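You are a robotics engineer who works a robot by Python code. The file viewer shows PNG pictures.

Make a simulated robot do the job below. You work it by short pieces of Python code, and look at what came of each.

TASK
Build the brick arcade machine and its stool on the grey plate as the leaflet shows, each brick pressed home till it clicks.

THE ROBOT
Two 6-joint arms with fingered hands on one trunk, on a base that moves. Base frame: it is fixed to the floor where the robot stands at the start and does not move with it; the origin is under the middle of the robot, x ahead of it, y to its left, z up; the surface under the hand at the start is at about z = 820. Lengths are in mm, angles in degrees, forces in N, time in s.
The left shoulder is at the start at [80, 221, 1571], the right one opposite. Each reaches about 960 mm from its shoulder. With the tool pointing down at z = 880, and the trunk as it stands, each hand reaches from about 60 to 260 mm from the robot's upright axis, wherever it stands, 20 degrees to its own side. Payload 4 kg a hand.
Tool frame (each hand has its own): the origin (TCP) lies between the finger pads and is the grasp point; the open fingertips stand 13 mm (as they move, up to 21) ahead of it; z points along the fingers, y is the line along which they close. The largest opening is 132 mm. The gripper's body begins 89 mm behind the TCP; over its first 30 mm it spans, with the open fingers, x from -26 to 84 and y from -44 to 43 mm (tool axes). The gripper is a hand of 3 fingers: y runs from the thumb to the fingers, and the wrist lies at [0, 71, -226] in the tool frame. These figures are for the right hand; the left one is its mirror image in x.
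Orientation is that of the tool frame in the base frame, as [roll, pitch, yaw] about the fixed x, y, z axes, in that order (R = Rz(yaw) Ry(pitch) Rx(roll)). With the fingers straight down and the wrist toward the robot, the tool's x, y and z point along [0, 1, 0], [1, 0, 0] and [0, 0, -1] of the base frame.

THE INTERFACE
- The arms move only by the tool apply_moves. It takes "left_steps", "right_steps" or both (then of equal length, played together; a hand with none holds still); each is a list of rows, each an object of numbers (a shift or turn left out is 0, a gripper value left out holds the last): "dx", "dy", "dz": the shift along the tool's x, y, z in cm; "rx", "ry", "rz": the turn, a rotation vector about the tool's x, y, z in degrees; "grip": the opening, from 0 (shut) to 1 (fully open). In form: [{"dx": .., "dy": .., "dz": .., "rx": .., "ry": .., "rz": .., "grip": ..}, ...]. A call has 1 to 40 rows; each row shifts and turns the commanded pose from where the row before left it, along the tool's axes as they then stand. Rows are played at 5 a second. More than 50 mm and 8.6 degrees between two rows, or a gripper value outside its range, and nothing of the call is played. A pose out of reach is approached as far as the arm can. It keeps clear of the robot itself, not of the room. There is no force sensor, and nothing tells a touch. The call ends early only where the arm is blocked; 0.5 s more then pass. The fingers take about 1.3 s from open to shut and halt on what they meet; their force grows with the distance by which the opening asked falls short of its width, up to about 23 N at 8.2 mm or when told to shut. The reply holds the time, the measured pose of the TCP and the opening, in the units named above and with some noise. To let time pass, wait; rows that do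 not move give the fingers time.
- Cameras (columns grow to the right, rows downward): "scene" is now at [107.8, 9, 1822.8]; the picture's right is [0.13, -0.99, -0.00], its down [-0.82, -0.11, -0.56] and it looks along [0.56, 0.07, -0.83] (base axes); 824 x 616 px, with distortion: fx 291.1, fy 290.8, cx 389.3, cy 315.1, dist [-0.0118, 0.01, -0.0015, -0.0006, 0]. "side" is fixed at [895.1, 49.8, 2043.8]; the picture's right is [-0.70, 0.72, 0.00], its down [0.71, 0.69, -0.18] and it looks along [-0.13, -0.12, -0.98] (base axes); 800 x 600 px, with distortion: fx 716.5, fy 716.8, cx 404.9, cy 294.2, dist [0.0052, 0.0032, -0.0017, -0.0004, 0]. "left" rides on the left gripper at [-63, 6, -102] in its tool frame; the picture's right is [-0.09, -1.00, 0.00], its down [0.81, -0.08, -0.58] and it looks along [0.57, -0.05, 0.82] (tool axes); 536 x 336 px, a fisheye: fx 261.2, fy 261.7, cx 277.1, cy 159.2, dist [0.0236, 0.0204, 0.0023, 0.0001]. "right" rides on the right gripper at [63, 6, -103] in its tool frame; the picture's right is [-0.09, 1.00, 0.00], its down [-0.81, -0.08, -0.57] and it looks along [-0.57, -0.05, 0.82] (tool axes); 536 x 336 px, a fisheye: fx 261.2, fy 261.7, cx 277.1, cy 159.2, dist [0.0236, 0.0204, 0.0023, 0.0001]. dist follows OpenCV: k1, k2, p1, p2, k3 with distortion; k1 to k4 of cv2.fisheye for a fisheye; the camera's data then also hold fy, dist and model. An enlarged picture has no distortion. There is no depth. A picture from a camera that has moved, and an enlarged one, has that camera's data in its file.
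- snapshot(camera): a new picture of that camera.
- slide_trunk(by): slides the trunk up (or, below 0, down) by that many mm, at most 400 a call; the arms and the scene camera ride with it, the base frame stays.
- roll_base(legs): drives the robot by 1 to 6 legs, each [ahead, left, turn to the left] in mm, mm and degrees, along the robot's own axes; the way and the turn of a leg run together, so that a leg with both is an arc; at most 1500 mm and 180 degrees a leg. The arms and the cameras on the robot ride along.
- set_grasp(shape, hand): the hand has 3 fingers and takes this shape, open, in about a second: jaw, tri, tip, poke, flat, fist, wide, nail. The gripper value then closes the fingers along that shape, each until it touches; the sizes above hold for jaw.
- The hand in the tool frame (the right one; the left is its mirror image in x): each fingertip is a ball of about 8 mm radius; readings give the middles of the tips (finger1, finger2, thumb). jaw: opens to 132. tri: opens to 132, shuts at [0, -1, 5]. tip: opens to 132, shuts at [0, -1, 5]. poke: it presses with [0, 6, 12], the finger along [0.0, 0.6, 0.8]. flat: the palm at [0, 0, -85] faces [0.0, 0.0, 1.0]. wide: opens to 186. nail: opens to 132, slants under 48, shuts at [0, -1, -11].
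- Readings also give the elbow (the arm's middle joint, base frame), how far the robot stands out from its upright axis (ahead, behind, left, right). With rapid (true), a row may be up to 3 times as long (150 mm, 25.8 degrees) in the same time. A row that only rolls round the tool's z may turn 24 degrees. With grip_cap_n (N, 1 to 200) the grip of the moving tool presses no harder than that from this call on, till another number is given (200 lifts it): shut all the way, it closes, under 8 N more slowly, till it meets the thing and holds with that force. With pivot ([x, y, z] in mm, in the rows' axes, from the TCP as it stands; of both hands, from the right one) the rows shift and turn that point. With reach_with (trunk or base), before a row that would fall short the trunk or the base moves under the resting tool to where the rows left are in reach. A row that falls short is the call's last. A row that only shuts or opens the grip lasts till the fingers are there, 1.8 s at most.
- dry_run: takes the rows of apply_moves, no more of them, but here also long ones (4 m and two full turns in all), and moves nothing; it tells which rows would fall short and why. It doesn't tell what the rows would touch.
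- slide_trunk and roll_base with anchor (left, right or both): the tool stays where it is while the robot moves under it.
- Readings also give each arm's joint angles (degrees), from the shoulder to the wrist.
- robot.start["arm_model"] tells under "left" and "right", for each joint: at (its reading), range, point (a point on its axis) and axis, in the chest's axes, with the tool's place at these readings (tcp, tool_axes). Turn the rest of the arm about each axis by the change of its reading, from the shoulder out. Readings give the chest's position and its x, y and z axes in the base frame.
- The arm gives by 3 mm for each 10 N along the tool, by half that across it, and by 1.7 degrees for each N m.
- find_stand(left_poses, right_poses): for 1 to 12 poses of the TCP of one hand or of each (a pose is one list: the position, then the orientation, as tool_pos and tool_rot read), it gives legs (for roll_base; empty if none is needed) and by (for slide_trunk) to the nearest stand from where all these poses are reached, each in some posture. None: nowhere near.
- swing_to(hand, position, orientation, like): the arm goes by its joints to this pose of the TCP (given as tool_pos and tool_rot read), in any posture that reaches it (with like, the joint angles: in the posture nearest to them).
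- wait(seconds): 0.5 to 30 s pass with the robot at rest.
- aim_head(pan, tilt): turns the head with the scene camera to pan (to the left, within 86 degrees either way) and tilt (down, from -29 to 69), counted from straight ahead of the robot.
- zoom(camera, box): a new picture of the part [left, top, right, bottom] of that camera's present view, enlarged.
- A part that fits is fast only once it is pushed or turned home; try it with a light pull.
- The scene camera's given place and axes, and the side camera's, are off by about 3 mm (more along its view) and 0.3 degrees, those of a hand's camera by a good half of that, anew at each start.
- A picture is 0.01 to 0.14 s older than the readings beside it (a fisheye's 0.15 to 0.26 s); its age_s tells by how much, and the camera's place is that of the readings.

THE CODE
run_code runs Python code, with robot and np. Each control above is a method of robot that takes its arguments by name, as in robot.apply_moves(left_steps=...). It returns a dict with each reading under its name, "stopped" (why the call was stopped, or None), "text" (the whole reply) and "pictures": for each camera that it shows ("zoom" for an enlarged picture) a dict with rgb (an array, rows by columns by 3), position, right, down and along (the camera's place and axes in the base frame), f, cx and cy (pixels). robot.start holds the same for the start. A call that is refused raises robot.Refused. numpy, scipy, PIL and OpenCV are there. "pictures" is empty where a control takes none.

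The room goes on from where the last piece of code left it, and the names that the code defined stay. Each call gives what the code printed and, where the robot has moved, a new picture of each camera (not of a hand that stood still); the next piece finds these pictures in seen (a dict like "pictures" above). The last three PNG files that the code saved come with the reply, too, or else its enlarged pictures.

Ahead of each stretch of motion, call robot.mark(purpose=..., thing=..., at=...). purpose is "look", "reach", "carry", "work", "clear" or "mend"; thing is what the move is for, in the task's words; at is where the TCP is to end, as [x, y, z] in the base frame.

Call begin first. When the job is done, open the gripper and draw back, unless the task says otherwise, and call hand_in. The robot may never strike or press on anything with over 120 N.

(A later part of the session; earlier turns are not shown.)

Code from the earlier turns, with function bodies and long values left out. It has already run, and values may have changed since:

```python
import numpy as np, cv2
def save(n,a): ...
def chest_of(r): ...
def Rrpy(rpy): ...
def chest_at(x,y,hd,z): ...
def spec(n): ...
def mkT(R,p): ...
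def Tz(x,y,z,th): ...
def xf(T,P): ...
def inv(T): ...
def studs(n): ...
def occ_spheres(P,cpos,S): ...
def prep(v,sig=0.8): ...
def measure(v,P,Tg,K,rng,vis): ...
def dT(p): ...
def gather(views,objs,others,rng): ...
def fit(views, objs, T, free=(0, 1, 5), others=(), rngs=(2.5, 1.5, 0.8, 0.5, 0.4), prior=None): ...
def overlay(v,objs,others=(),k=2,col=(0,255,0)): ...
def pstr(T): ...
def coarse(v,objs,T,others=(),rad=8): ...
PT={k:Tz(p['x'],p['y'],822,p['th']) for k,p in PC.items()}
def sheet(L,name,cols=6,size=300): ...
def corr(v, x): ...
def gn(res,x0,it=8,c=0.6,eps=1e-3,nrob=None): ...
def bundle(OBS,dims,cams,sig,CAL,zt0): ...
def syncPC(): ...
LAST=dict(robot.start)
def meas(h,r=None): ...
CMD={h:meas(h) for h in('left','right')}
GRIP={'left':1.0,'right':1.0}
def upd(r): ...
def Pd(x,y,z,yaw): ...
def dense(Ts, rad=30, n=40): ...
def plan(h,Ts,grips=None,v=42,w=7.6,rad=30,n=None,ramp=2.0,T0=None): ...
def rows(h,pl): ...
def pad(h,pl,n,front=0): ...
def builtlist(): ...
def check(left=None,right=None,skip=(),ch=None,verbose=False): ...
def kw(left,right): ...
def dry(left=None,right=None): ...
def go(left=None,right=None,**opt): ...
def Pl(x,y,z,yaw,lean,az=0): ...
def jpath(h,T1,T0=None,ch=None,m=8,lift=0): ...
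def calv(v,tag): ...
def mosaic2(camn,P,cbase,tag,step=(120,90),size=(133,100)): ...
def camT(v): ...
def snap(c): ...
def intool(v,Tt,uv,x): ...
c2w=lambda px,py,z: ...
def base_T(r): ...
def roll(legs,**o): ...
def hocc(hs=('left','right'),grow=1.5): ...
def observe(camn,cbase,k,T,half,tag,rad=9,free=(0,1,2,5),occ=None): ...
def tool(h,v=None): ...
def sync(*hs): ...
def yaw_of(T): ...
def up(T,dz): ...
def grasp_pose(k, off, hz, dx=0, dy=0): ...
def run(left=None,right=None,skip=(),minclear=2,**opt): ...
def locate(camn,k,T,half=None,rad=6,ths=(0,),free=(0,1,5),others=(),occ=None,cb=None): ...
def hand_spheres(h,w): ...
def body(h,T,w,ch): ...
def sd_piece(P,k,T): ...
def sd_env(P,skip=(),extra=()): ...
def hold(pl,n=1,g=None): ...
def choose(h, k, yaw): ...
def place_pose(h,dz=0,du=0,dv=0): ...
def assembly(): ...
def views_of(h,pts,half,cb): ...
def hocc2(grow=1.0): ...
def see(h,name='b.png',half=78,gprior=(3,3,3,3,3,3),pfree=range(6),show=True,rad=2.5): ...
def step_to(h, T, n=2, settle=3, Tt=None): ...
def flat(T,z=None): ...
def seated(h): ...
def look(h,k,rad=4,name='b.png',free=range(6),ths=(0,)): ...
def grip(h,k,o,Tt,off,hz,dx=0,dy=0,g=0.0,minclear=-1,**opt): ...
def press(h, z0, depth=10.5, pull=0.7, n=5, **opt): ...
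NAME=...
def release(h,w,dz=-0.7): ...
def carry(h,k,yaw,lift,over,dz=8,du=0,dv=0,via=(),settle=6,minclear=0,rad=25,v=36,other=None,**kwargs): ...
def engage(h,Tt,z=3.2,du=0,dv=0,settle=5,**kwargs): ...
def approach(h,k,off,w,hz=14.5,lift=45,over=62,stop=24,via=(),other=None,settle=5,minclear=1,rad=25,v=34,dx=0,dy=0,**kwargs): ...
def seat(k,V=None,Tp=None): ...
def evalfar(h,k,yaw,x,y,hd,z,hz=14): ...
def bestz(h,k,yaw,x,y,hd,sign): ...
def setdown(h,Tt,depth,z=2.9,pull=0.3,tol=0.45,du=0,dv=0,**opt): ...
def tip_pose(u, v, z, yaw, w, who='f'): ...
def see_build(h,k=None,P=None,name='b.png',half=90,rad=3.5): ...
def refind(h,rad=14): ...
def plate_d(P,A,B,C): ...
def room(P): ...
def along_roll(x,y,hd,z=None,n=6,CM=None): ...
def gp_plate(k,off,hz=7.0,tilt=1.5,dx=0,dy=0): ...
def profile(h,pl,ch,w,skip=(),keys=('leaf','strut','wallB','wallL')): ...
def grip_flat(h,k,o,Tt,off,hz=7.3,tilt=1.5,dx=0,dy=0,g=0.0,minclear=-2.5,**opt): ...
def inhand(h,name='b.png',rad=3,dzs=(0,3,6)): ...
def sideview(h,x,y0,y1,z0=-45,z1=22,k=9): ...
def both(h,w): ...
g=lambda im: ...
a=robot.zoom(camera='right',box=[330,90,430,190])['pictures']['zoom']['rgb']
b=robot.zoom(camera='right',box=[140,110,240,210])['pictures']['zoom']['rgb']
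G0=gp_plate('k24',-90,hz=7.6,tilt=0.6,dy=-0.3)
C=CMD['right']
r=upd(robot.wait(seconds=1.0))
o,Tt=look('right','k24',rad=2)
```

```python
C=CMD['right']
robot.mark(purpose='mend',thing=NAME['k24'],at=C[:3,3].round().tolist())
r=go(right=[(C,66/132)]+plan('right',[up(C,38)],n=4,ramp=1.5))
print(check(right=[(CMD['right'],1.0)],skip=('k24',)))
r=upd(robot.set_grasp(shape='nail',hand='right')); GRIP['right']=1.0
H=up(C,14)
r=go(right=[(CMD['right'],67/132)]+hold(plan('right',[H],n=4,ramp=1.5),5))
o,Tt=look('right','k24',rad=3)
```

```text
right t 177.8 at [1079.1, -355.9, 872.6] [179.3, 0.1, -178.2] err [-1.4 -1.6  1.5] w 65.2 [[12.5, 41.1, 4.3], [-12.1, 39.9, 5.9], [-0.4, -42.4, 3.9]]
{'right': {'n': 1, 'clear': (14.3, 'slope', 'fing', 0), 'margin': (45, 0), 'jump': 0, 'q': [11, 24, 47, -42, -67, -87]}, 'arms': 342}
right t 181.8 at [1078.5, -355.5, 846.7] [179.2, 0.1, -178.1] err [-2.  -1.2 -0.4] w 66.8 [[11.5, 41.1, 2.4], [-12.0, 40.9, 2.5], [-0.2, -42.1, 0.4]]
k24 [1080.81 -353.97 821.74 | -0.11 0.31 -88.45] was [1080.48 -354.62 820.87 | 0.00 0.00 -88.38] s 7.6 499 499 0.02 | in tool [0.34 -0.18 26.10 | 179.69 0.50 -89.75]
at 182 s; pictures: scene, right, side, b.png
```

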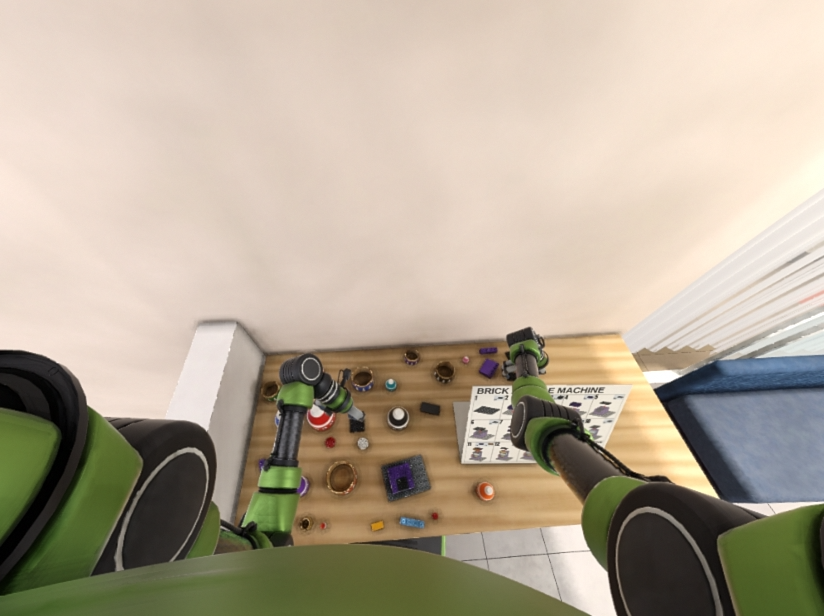

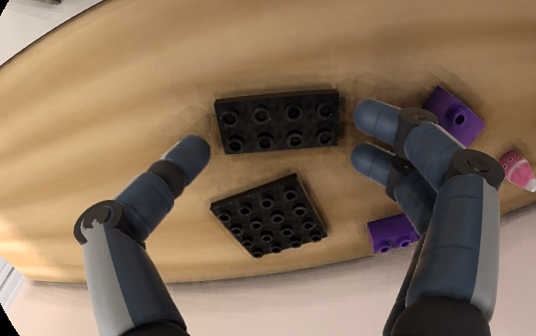

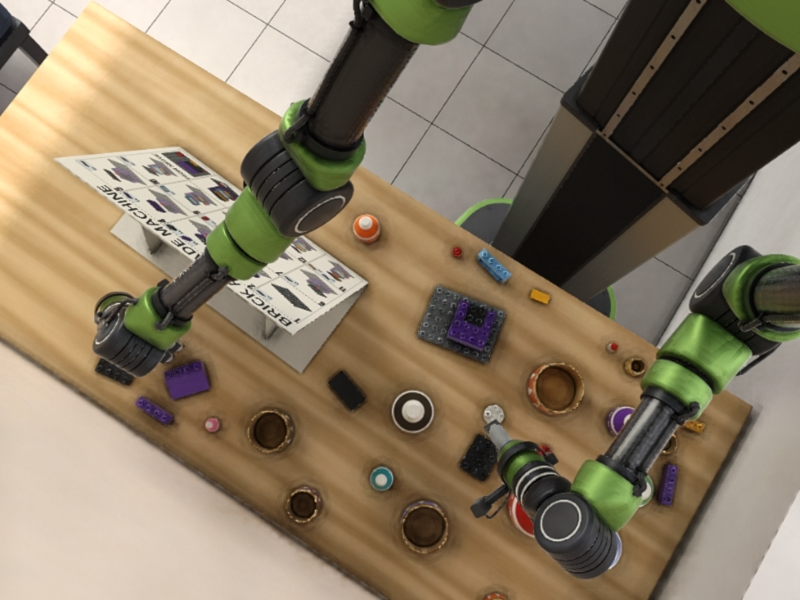

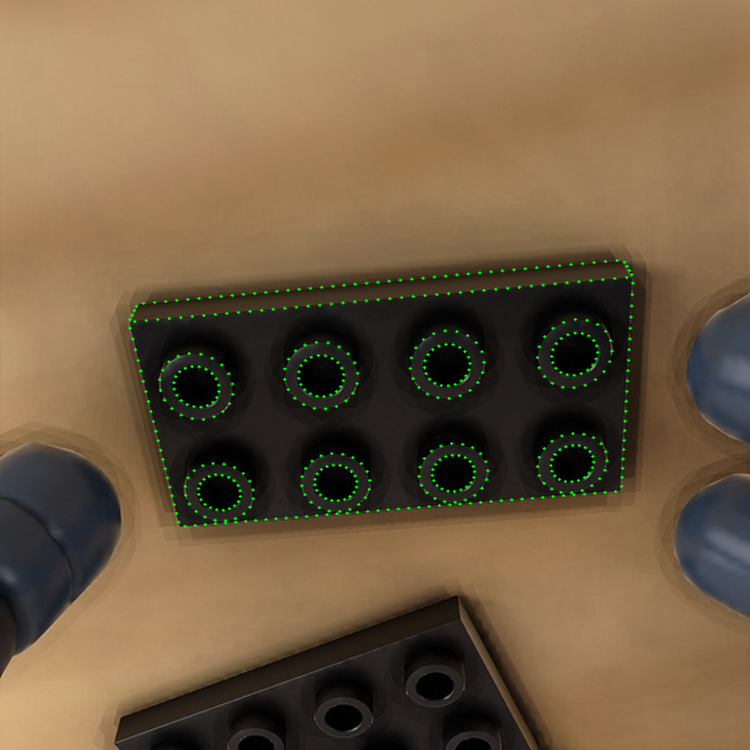

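```python
C=CMD['right']; G=up(C,-19.5)@mkT(Rrpy([-0.4,0,0]),[0.3,-0.3,0])
pl=hold(plan('right',[G],n=4,ramp=1.5),5); print(dry(right=pl+[(up(G,-5),None)]))
robot.mark(purpose='reach',thing=NAME['k24'],at=G[:3,3].round().tolist())
r=go(right=pl)
o,Tt=look('right','k24',rad=3)
```

```text
['every row is in reach']
right t 184.0 at [1080.4, -354.6, 831.2] [179.5, 0.1, -178.4] err [0.2 0.  3.6] w 66.8 [[11.5, 41.1, 2.4], [-12.0, 40.9, 2.5], [-0.2, -42.1, 0.4]]
k24 [1079.77 -353.48 822.80 | -0.31 0.07 -88.58] was [1080.48 -354.62 820.87 | 0.00 0.00 -88.38] s 7.1 488 499 0.04 | in tool [1.13 0.58 9.21 | 179.64 0.49 -89.80]
at 184 s; pictures: scene, right, side, b.png
```

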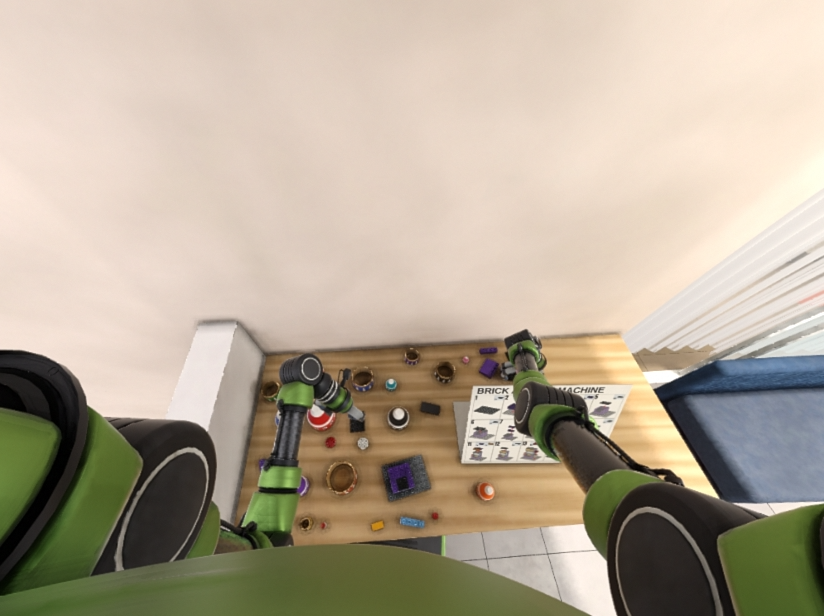

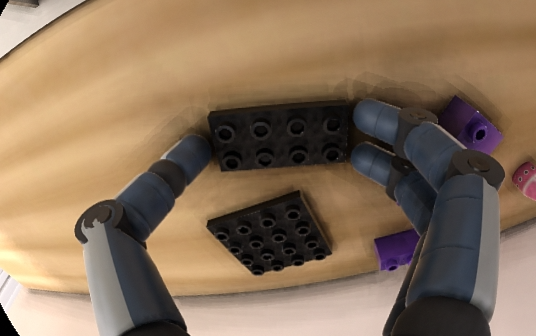

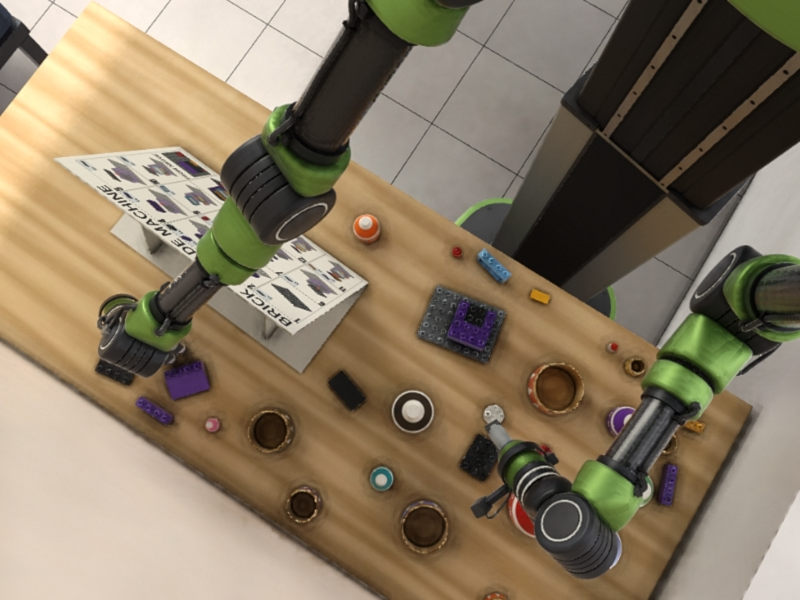

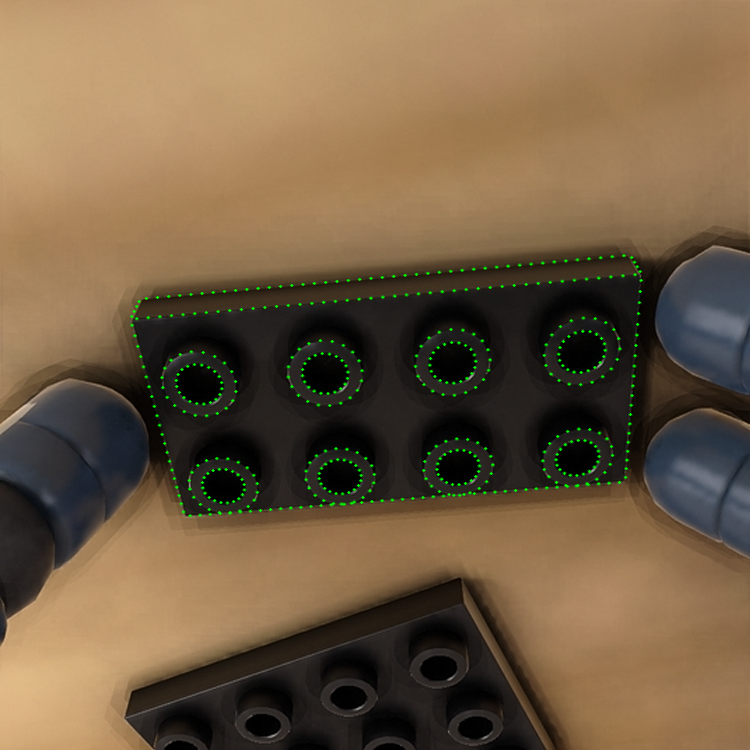

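```python
C=CMD['right']; G=up(C,-2.5)
r=go(right=[(G,None),(G,0.0),(G,None),(G,None)],grip_cap_n=4)
o,Tt=look('right','k24',rad=3)
```

```text
right t 185.6 at [1080.1, -356.0, 827.1] [179.0, 0.0, -178.2] err [-0.1 -1.4  2. ] w 52.3 [[12.1, 31.5, -10.8], [-11.9, 31.9, -10.3], [0.0, -36.1, -6.1]]
k24 [1079.85 -355.20 821.80 | -0.05 0.40 -87.74] was [1080.48 -354.62 820.87 | 0.00 0.00 -88.38] s 7.3 427 453 0.02 | in tool [1.07 0.24 4.79 | 179.86 0.63 -90.50]
at 186 s; pictures: scene, right, side, b.png
```

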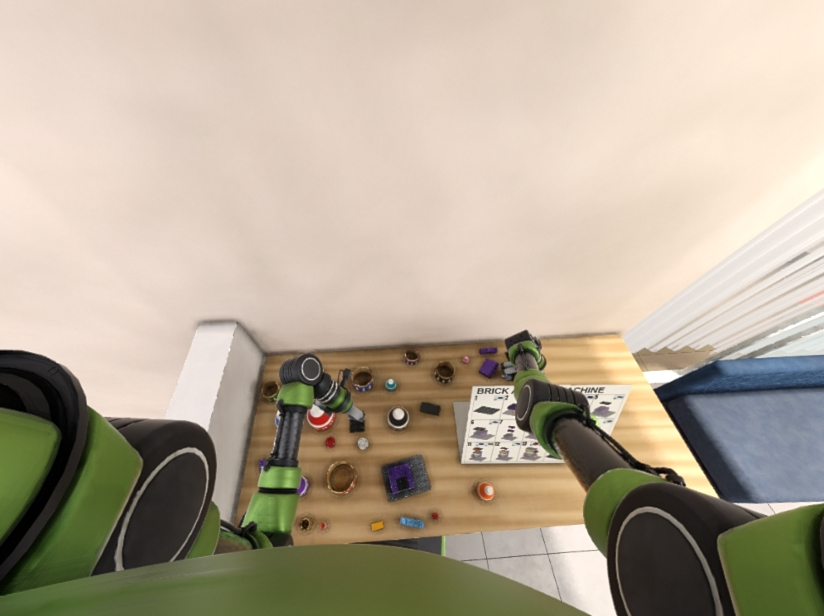

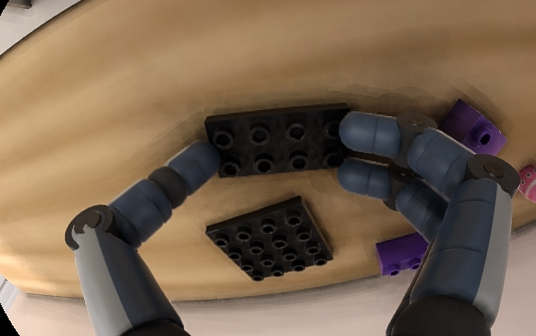

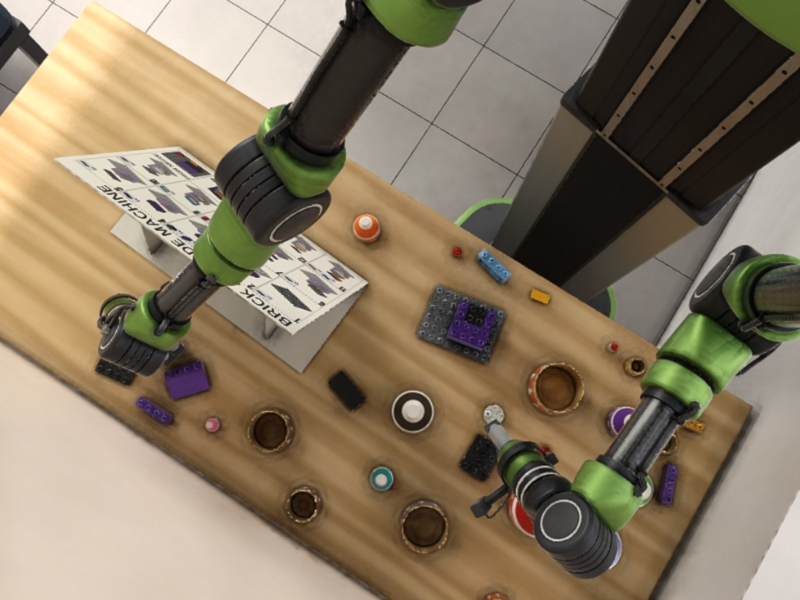

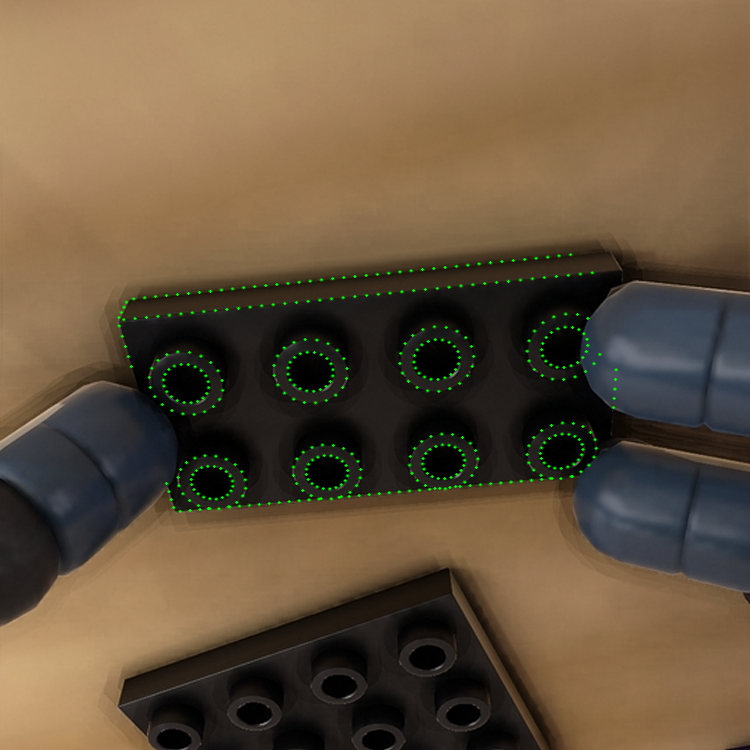

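```python
PT['k24']=flat(o['T'],822)
cb=snap('right'); ok=locate('right','k44',PT['k44'],rad=5,free=(0,1,5),occ=hocc2(),cb=cb); print(pstr(ok['T']),ok['s'],ok['inf']['n'])
PT['k44']=flat(ok['T'],822)
ch=chest_of(LAST); K=PT['k44']
for d,z in((-50,833),(-50,848),(-20,848),(-20,838),(-16,838),(0,838)):
  for yaw in(-158.9,-166):
    p=xf(K,[0,d,0]); G=Pd(p[0],p[1],z,yaw); c=check(right=[(G,61/132)],skip=('k24','k44'))['right']; print(d,z,yaw,p[:2].round(),c['clear'],c['margin'],c['q'])
S=PT['slope']; print('slope',pstr(S), studs('slope') if 0 else '')
save('b.png',overlay(ok['v'],[('k44',ok['T'])],k=1.4))
```

```text
[1157.44 -363.85 822.00 | 0.00 0.00 -68.87] 7.849895146257551 829
-50 833 -158.9 [1111. -382.] (1000000000.0,) (-99, 0) None
-50 833 -166 [1111. -382.] (1000000000.0,) (-99, 0) None
-50 848 -158.9 [1111. -382.] (37.1, 'slope', 'fing', 0) (24, 0) [15, 33, 26, -48, -45, -94]
-50 848 -166 [1111. -382.] (1000000000.0,) (-99, 0) None
-20 848 -158.9 [1139. -371.] (1000000000.0,) (-99, 0) None
-20 848 -166 [1139. -371.] (1000000000.0,) (-99, 0) None
-20 838 -158.9 [1139. -371.] (1000000000.0,) (-99, 0) None
-20 838 -166 [1139. -371.] (1000000000.0,) (-99, 0) None
-16 838 -158.9 [1143. -370.] (1000000000.0,) (-99, 0) None
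-16 838 -166 [1143. -370.] (1000000000.0,) (-99, 0) None
0 838 -158.9 [1157. -364.] (1000000000.0,) (-99, 0) None
0 838 -166 [1157. -364.] (1000000000.0,) (-99, 0) None
slope [1099.22 -258.04 822.00 | 0.00 0.00 -28.85] 
at 186 s; pictures: b.png
```

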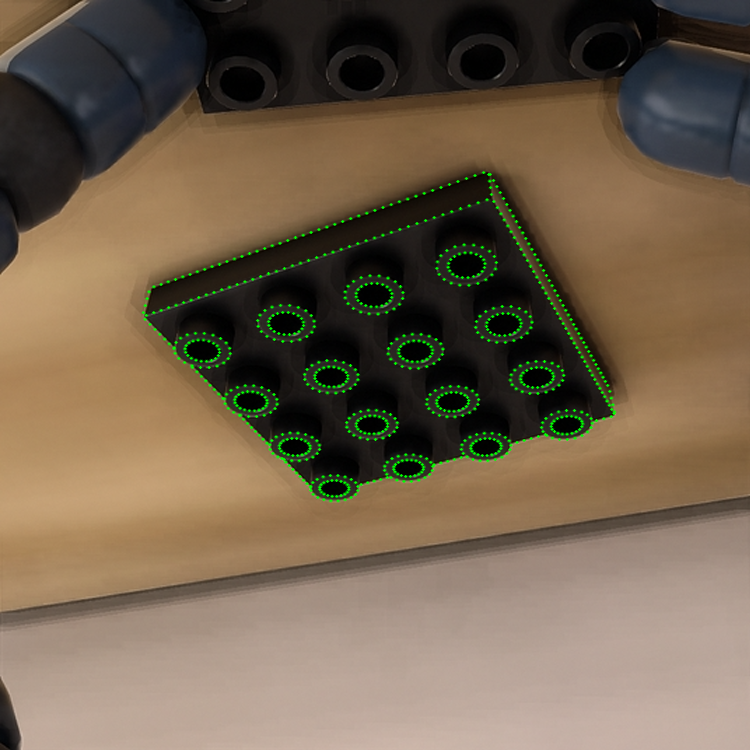

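```python
x,y,hd=LAST['robot x, y, heading']
for zt in(1571,1555,1540,1525,1510):
    ch=chest_at(x,y,hd,zt); out=[]
    for d,z in((-50,833),(-50,848),(-18,848),(-18,838)):
        p=xf(K,[0,d,0]); G=Pd(p[0],p[1],z,-158.9); c=check(right=[(G,61/132)],skip=('k24','k44'),ch=ch)['right']; out.append((c['clear'][:3],c['margin'][0]))
    print(zt,out)
ch=chest_of(LAST); p=xf(S,[0,-16,0]); print(p)
for z in(868,853):
    G=Pd(p[0],p[1],z,-178.4); print(check(right=[(G,61/132)],skip=('k24',))['right'], profile('right',[(G,None)],ch,61,skip=('k24',)))
print(LAST['chest position'],chest_at(x,y,hd,1571)[0])
```

```text
1571 [((31.6, 'slope', 'fing'), 19), ((37.1, 'slope', 'fing'), 32), ((1000000000.0,), -99), ((1000000000.0,), -99)]
1555 [((28.8, 'leaf', 'fore'), 32), ((29.6, 'leaf', 'fore'), 40), ((31.2, 'slope', 'fing'), 23), ((1000000000.0,), -99)]
1540 [((18.9, 'leaf', 'fore'), 40), ((21.2, 'leaf', 'fore'), 45), ((31.2, 'slope', 'fing'), 33), ((27.1, 'slope', 'fing'), 27)]
1525 [((10.1, 'leaf', 'fore'), 45), ((13.9, 'leaf', 'fore'), 50), ((31.2, 'slope', 'fing'), 40), ((27.1, 'slope', 'fing'), 36)]
1510 [((1.0, 'leaf', 'fore'), 50), ((6.6, 'leaf', 'fore'), 55), ((29.3, 'leaf', 'fore'), 45), ((27.1, 'slope', 'fing'), 42)]
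[1091.49563292 -272.05137301  821.99656631]
{'n': 1, 'clear': (14.2, 'slope', 'fing', 0), 'margin': (42, 0), 'jump': 0, 'q': [2, 25, 44, -43, -72, -78]} {('doll3', 'fing'): (45, 0), ('slope', 'fing'): (14, 0)}
{'n': 1, 'clear': (-0.8, 'slope', 'fing', 0), 'margin': (35, 0), 'jump': 0, 'q': [2, 28, 37, -44, -69, -75]} {('strut', 'cam'): (43, 0), ('doll3', 'fing'): (37, 0), ('k44', 'fing'): (38, 0), ('slope', 'fing'): (-1, 0)}
[512.0, 31.0, 1571.8] [ 521.19974108   31.15934044 1571.        ]
at 186 s; pictures: none, as the robot has not moved
```

```python
C=CMD['right']; robot.mark(purpose='mend',thing=NAME['k24'],at=[1080,-355,834])
x,y,hd=LAST['robot x, y, heading']; ch=chest_of(LAST); ch2=(ch[0]-[0,0,35],ch[1])
print(check(left=[(up(CMD['left'],-35),72/132)],right=[(up(C,24),61/132),(up(C,9),61/132)],ch=ch2,skip=('k24',)))
r=go(right=[(up(C,4),None),(up(C,14),60/132)]+plan('right',[up(C,59)],n=3,ramp=1,T0=up(C,14)),grip_cap_n=200)
r=upd(robot.set_grasp(shape='jaw',hand='right')); GRIP['right']=1.0
r=go(right=[(CMD['right'],61/132),(CMD['right'],None)])
```

```text
{'left': {'n': 1, 'clear': (24.4, 'doll5', 'fing', 0), 'margin': (7, 0), 'jump': 0, 'q': [5, -18, 113, 39, -108, 78]}, 'right': {'n': 2, 'clear': (12.4, 'leaf', 'fore', 1), 'margin': (43, 1), 'jump': 5, 'q': [12, 25, 45, -42, -67, -87]}, 'arms': 341}
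right t 187.0 at [1079.4, -354.3, 885.9] [178.9, 0.0, -178.2] err [-0.8  0.3  1.8] w 60.0 [[11.8, 38.6, -3.0], [-12.2, 37.9, -2.7], [0.6, -38.6, -3.7]]
right t 190.0 at [1079.6, -354.0, 886.0] [178.9, -0.1, -178.2] err [-0.6  0.6  1.9] w 59.8 [[12.0, 38.4, 4.8], [-11.9, 38.9, 4.4], [0.5, -39.4, 4.0]]
at 190 s; pictures: scene, right, side
```

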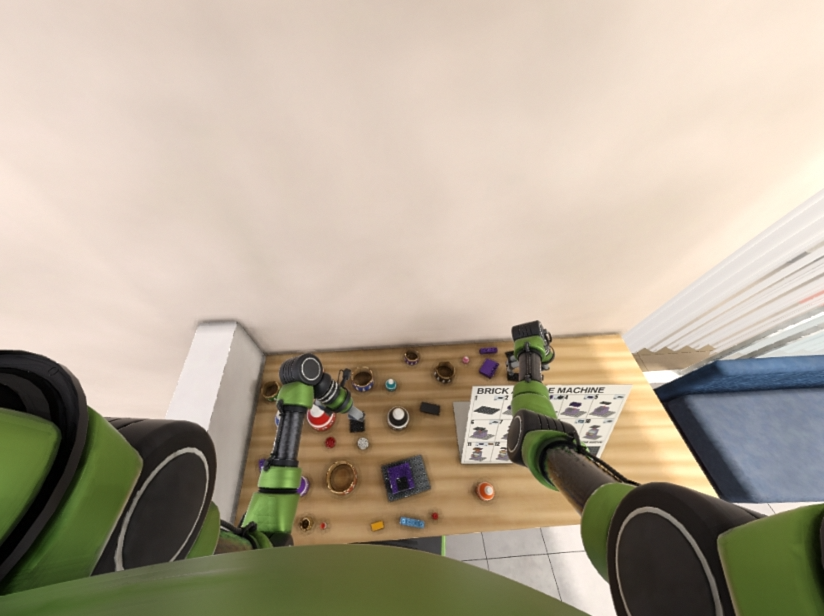

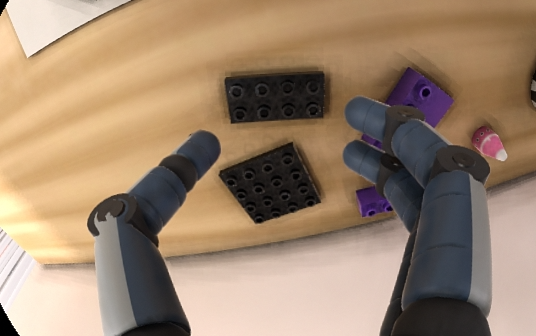

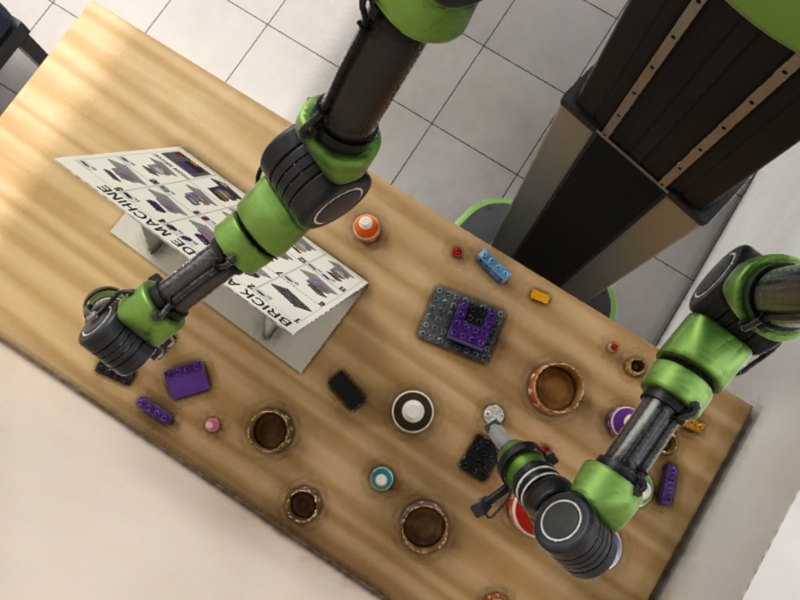

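```python
def trunk(by,**o):
    z0=LAST['chest position'][2]; r=upd(robot.slide_trunk(by=by,**o)); a=o.get('anchor')
    for h in CMD:
        if a not in(h,'both'): CMD[h]=up(CMD[h],by)
    print(r['chest position'],r['time_s'],r['stopped'])
    for h in CMD: print(h,r[h+'_tool_pos'],r[h+'_tool_rot'],'cmd',pstr(CMD[h]))
o,Tt=look('right','k24',rad=4,name=None); PT['k24']=flat(o['T'],822)
trunk(-15)
H=gp_plate('k24',-90,hz=17,tilt=0.7,dy=-0.3)
r=run(right=hold(plan('right',[H],n=3,ramp=1),5),skip=('k24',))
o,Tt=look('right','k24',rad=3)
```

```text
k24 [1080.84 -355.12 821.25 | -0.15 0.43 -90.19] was [1079.85 -355.20 822.00 | 0.00 0.00 -87.74] s 5.6 499 499 0.02 | in tool [0.20 -1.95 63.55 | 179.77 0.67 -88.11]
[512.5, 29.6, 1556.2] 190.9 None
left [831.5, 209.5, 959.8] [179.9, -0.4, 164.7] cmd [831.59 210.35 960.60 | -179.93 -0.36 164.90]
right [1078.2, -355.5, 871.3] [178.9, -0.1, -178.2] cmd [1080.18 -354.63 869.06 | 179.00 0.00 -178.38]
{'right': {'n': 8, 'clear': (19.4, 'slope', 'fing', 2), 'margin': (38, 2), 'jump': 5, 'q': [11, 27, 40, -43, -66, -83]}, 'arms': 342} 
right t 192.6 at [1080.8, -357.1, 845.2] [178.9, -0.2, -180.0] err [-0.  -2.3  1.6] w 60.5 [[12.0, 38.4, 4.8], [-11.7, 37.8, 3.9], [0.5, -39.4, 4.0]]
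k24 [1079.98 -356.11 820.85 | -0.16 0.19 -90.26] was [1080.84 -355.12 822.00 | 0.00 0.00 -90.19] s 7.6 498 499 0.02 | in tool [0.54 -0.08 23.98 | -179.99 0.76 -89.77]
at 193 s; pictures: scene, right, left, side, b.png
```

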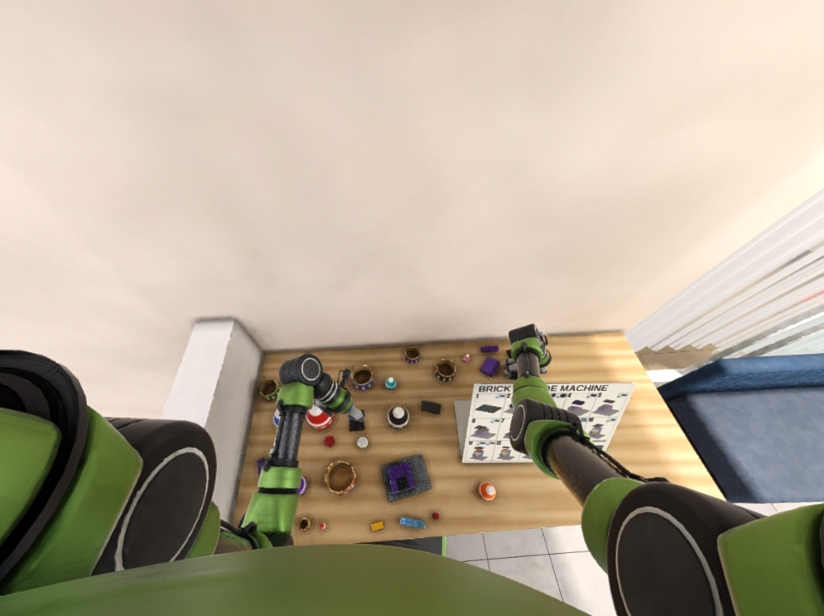

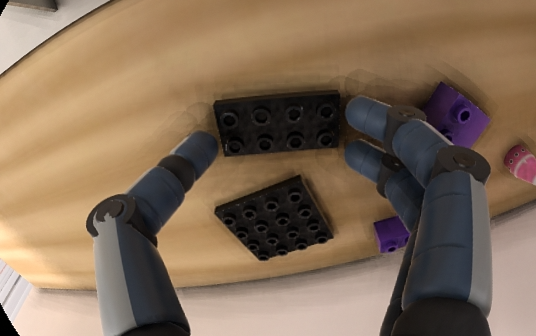

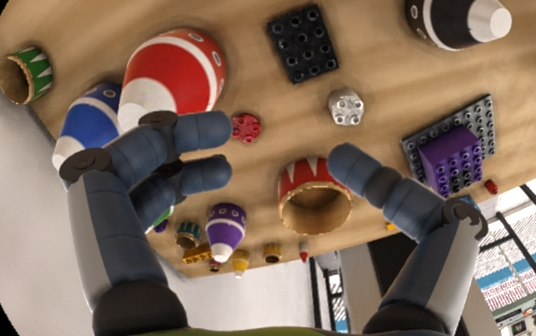

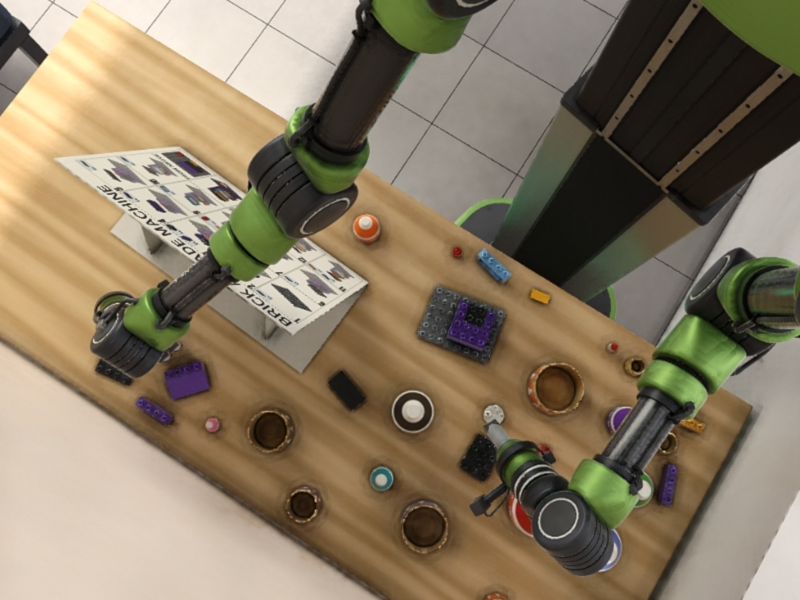

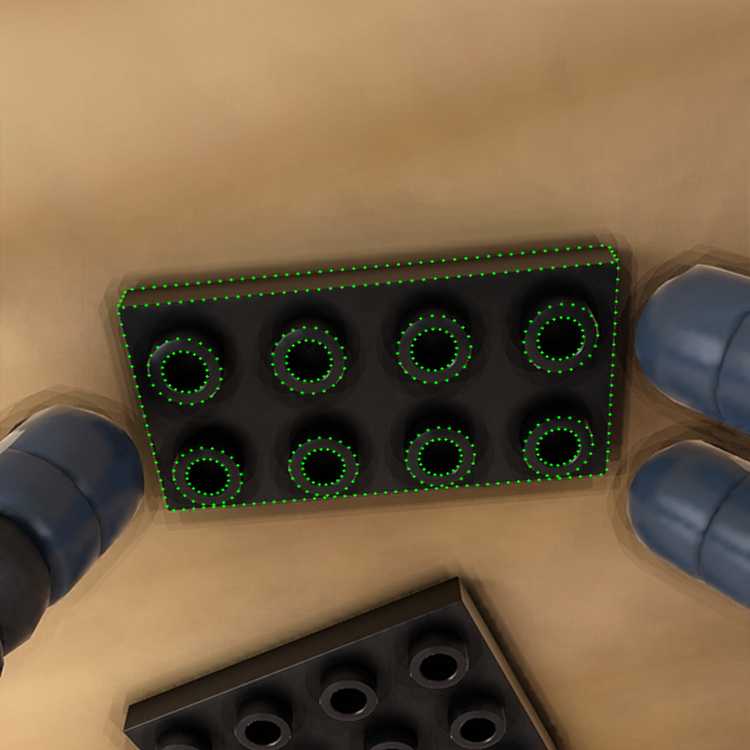

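```python
C=CMD['right']; G=up(C,-11.8)@mkT(np.eye(3),[0.5,0.2,0])
robot.mark(purpose='reach',thing=NAME['k24'],at=G[:3,3].round().tolist())
r=go(right=hold(plan('right',[G],n=4,ramp=1.5),4))
o,Tt=look('right','k24',rad=3)
```

```text
right t 194.4 at [1078.9, -355.5, 833.7] [179.3, -0.2, -180.0] err [-1.4 -0.9  1.9] w 60.8 [[12.0, 38.4, 4.8], [-12.0, 39.0, 4.6], [0.5, -39.4, 4.0]]
k24 [1079.34 -353.38 821.03 | -0.30 0.21 -90.11] was [1080.84 -355.12 822.00 | 0.00 0.00 -90.19] s 7.7 465 472 0.02 | in tool [0.04 0.53 12.58 | 179.91 0.54 -89.91]
at 194 s; pictures: scene, right, side, b.png
```

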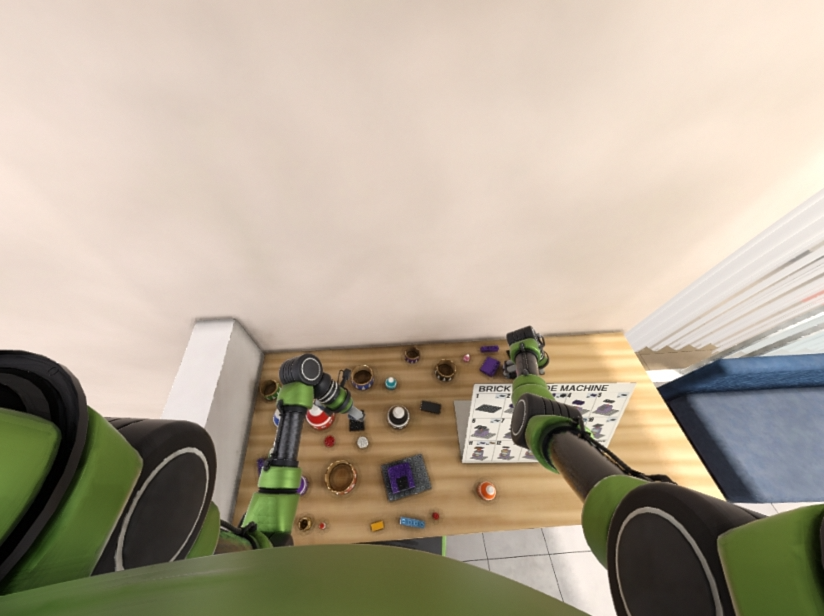

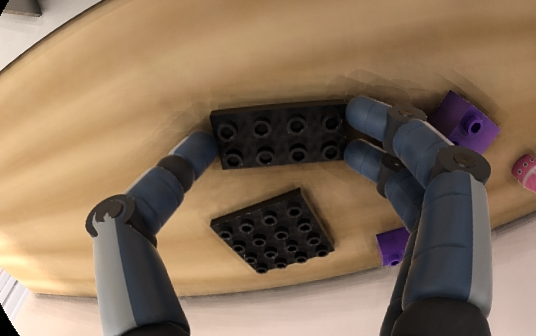

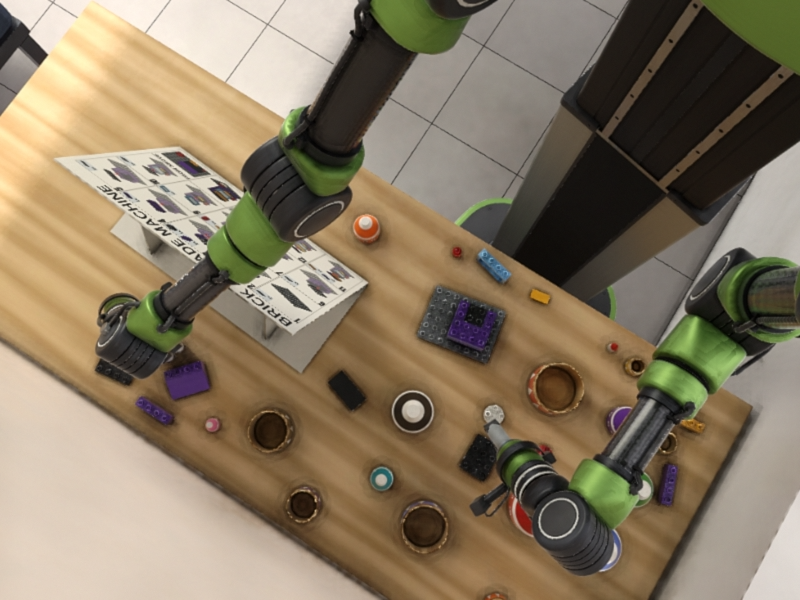

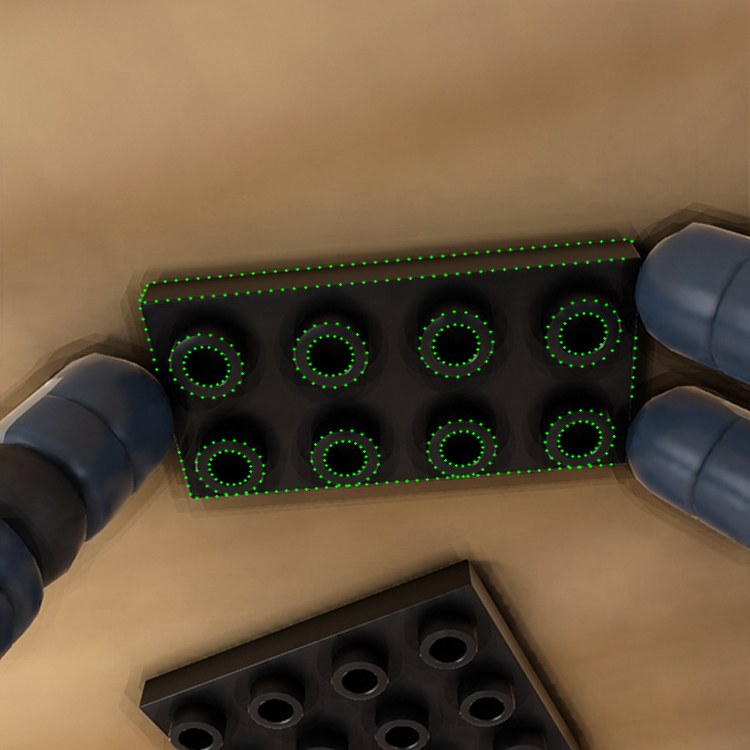

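```python
cb=snap('right'); ok=locate('right','k44',PT['k44'],rad=4,free=(0,1,5),occ=hocc2(),cb=cb); K=flat(ok['T'],822); PT['k44']=K; print(pstr(K))
Gh=inv(Tt)@o['T']; B0=flat(o['T'],822); B1=K@Tz(0,-55.5,0,0)
C=CMD['right']; C1=B1@inv(B0)@C
pl=plan('right',[C1],n=7,ramp=2)
for T,_ in pl:
    Bq=inv(K)@T@inv(C)@B0; Q=xf(Bq,[(a*31.8,b*15.8,0) for a in(-1,1) for b in(-1,1)]); print(Q[:,1].max().round(1),end=' ')
robot.mark(purpose='carry',thing=NAME['k24'],at=C1[:3,3].round().tolist())
r=run(right=hold(pl,4),skip=('k24',))
PT['k24']=B1; o,Tt=look('right','k24',rad=7,ths=(-6,-3,0,3))
```

```text
[1155.99 -363.16 822.00 | 0.00 0.00 -68.88]
-41.6 -41.1 -40.6 -40.2 -39.9 -39.7 -39.7 {'right': {'n': 11, 'clear': (3.7, 'k44', 'fing', 6), 'margin': (27, 6), 'jump': 4, 'q': [15, 32, 29, -46, -45, -97]}, 'arms': 350} 
right t 196.7 at [1105.4, -384.7, 834.7] [179.3, -0.4, -158.8] err [-0.2 -0.8  2.9] w 61.2 [[12.3, 39.3, 5.0], [-12.0, 39.0, 4.6], [0.4, -40.1, 4.3]]
k24 [1105.07 -384.07 822.14 | -0.24 0.25 -69.07] was [1104.22 -383.15 822.00 | 0.00 0.00 -68.88] s 7.6 465 470 0.01 | in tool [0.29 0.84 12.36 | -179.92 0.39 -89.81]
at 197 s; pictures: scene, right, side, b.png
```

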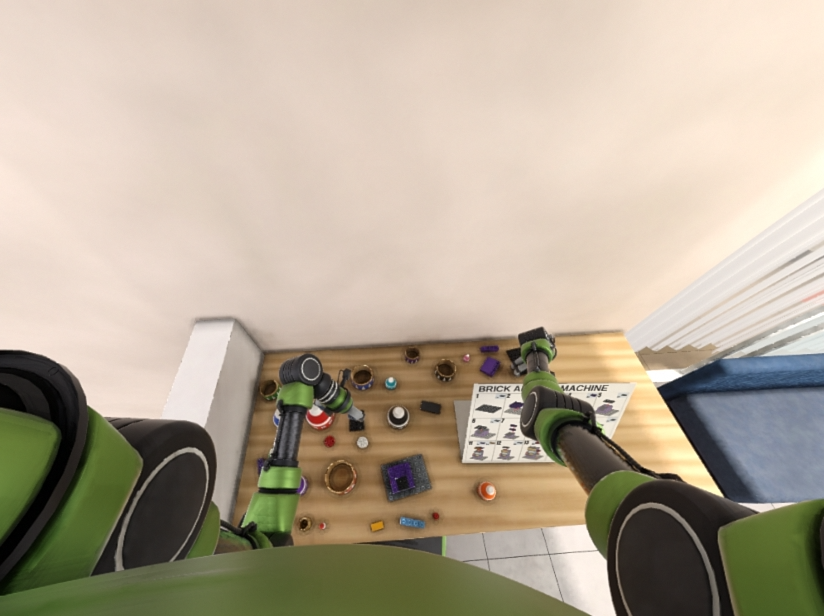

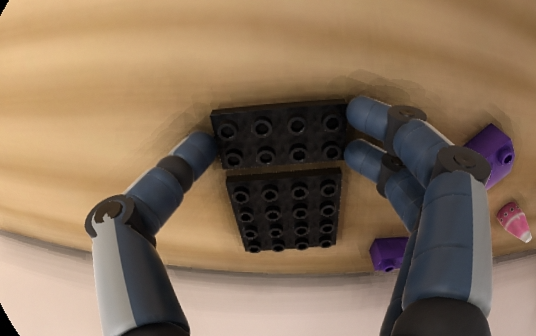

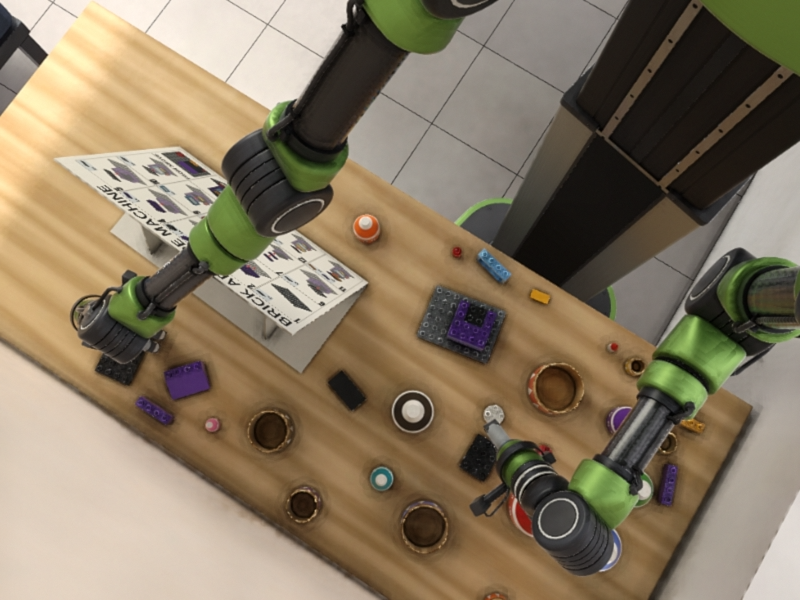

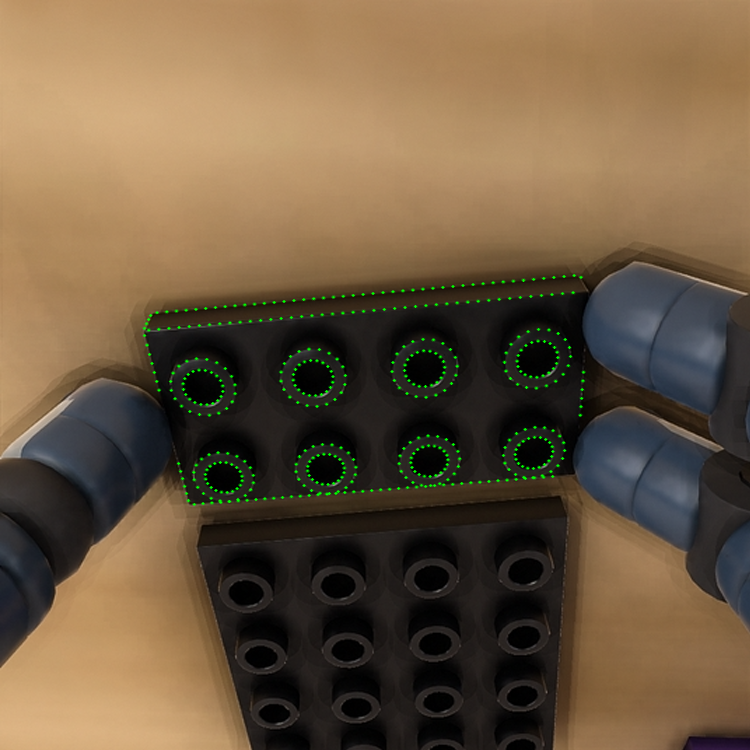

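```python
ch=chest_of(LAST); print(check(right=[(CMD['right'],None)],left=[(up(CMD['left'],-20),72/132)],ch=(ch[0]-[0,0,20],ch[1]),skip=('k24','k44')))
trunk(-20,anchor='right')
o,Tt=look('right','k24',rad=3)
cb=snap('right'); ok=locate('right','k44',PT['k44'],rad=4,free=(0,1,2,5),occ=hocc2(),cb=cb); print(pstr(ok['T']),'k24 in k44',pstr(inv(ok['T'])@o['T']),LAST['right_gripper_width'])
```

```text
{'left': {'n': 1, 'clear': (24.4, 'doll5', 'fing', 0), 'margin': (7, 0), 'jump': 0, 'q': [5, -18, 114, 39, -108, 78]}, 'right': {'n': 1, 'clear': (15.3, 'leaf', 'fore', 0), 'margin': (39, 0), 'jump': 0, 'q': [15, 27, 41, -42, -51, -103]}, 'arms': 360}
[509.6, 30.1, 1536.2] 197.9 None
left [832.1, 209.0, 939.3] [179.9, -0.3, 164.7] cmd [831.59 210.35 940.60 | -179.93 -0.36 164.90]
right [1107.7, -385.3, 839.1] [179.6, 0.0, -158.9] cmd [1105.60 -383.94 831.80 | 179.30 0.00 -158.96]
k24 [1105.63 -383.51 821.04 | -0.24 0.25 -68.88] was [1104.22 -383.15 822.00 | 0.00 0.00 -68.88] s 7.3 475 478 0.02 | in tool [1.97 2.17 16.73 | 179.66 0.24 -90.02]
[1158.20 -362.91 820.89 | 0.00 0.00 -68.85] k24 in k44 [0.26 -56.47 0.15 | -0.24 0.25 -0.02] 61.2
at 198 s; pictures: scene, right, left, side, b.png
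```

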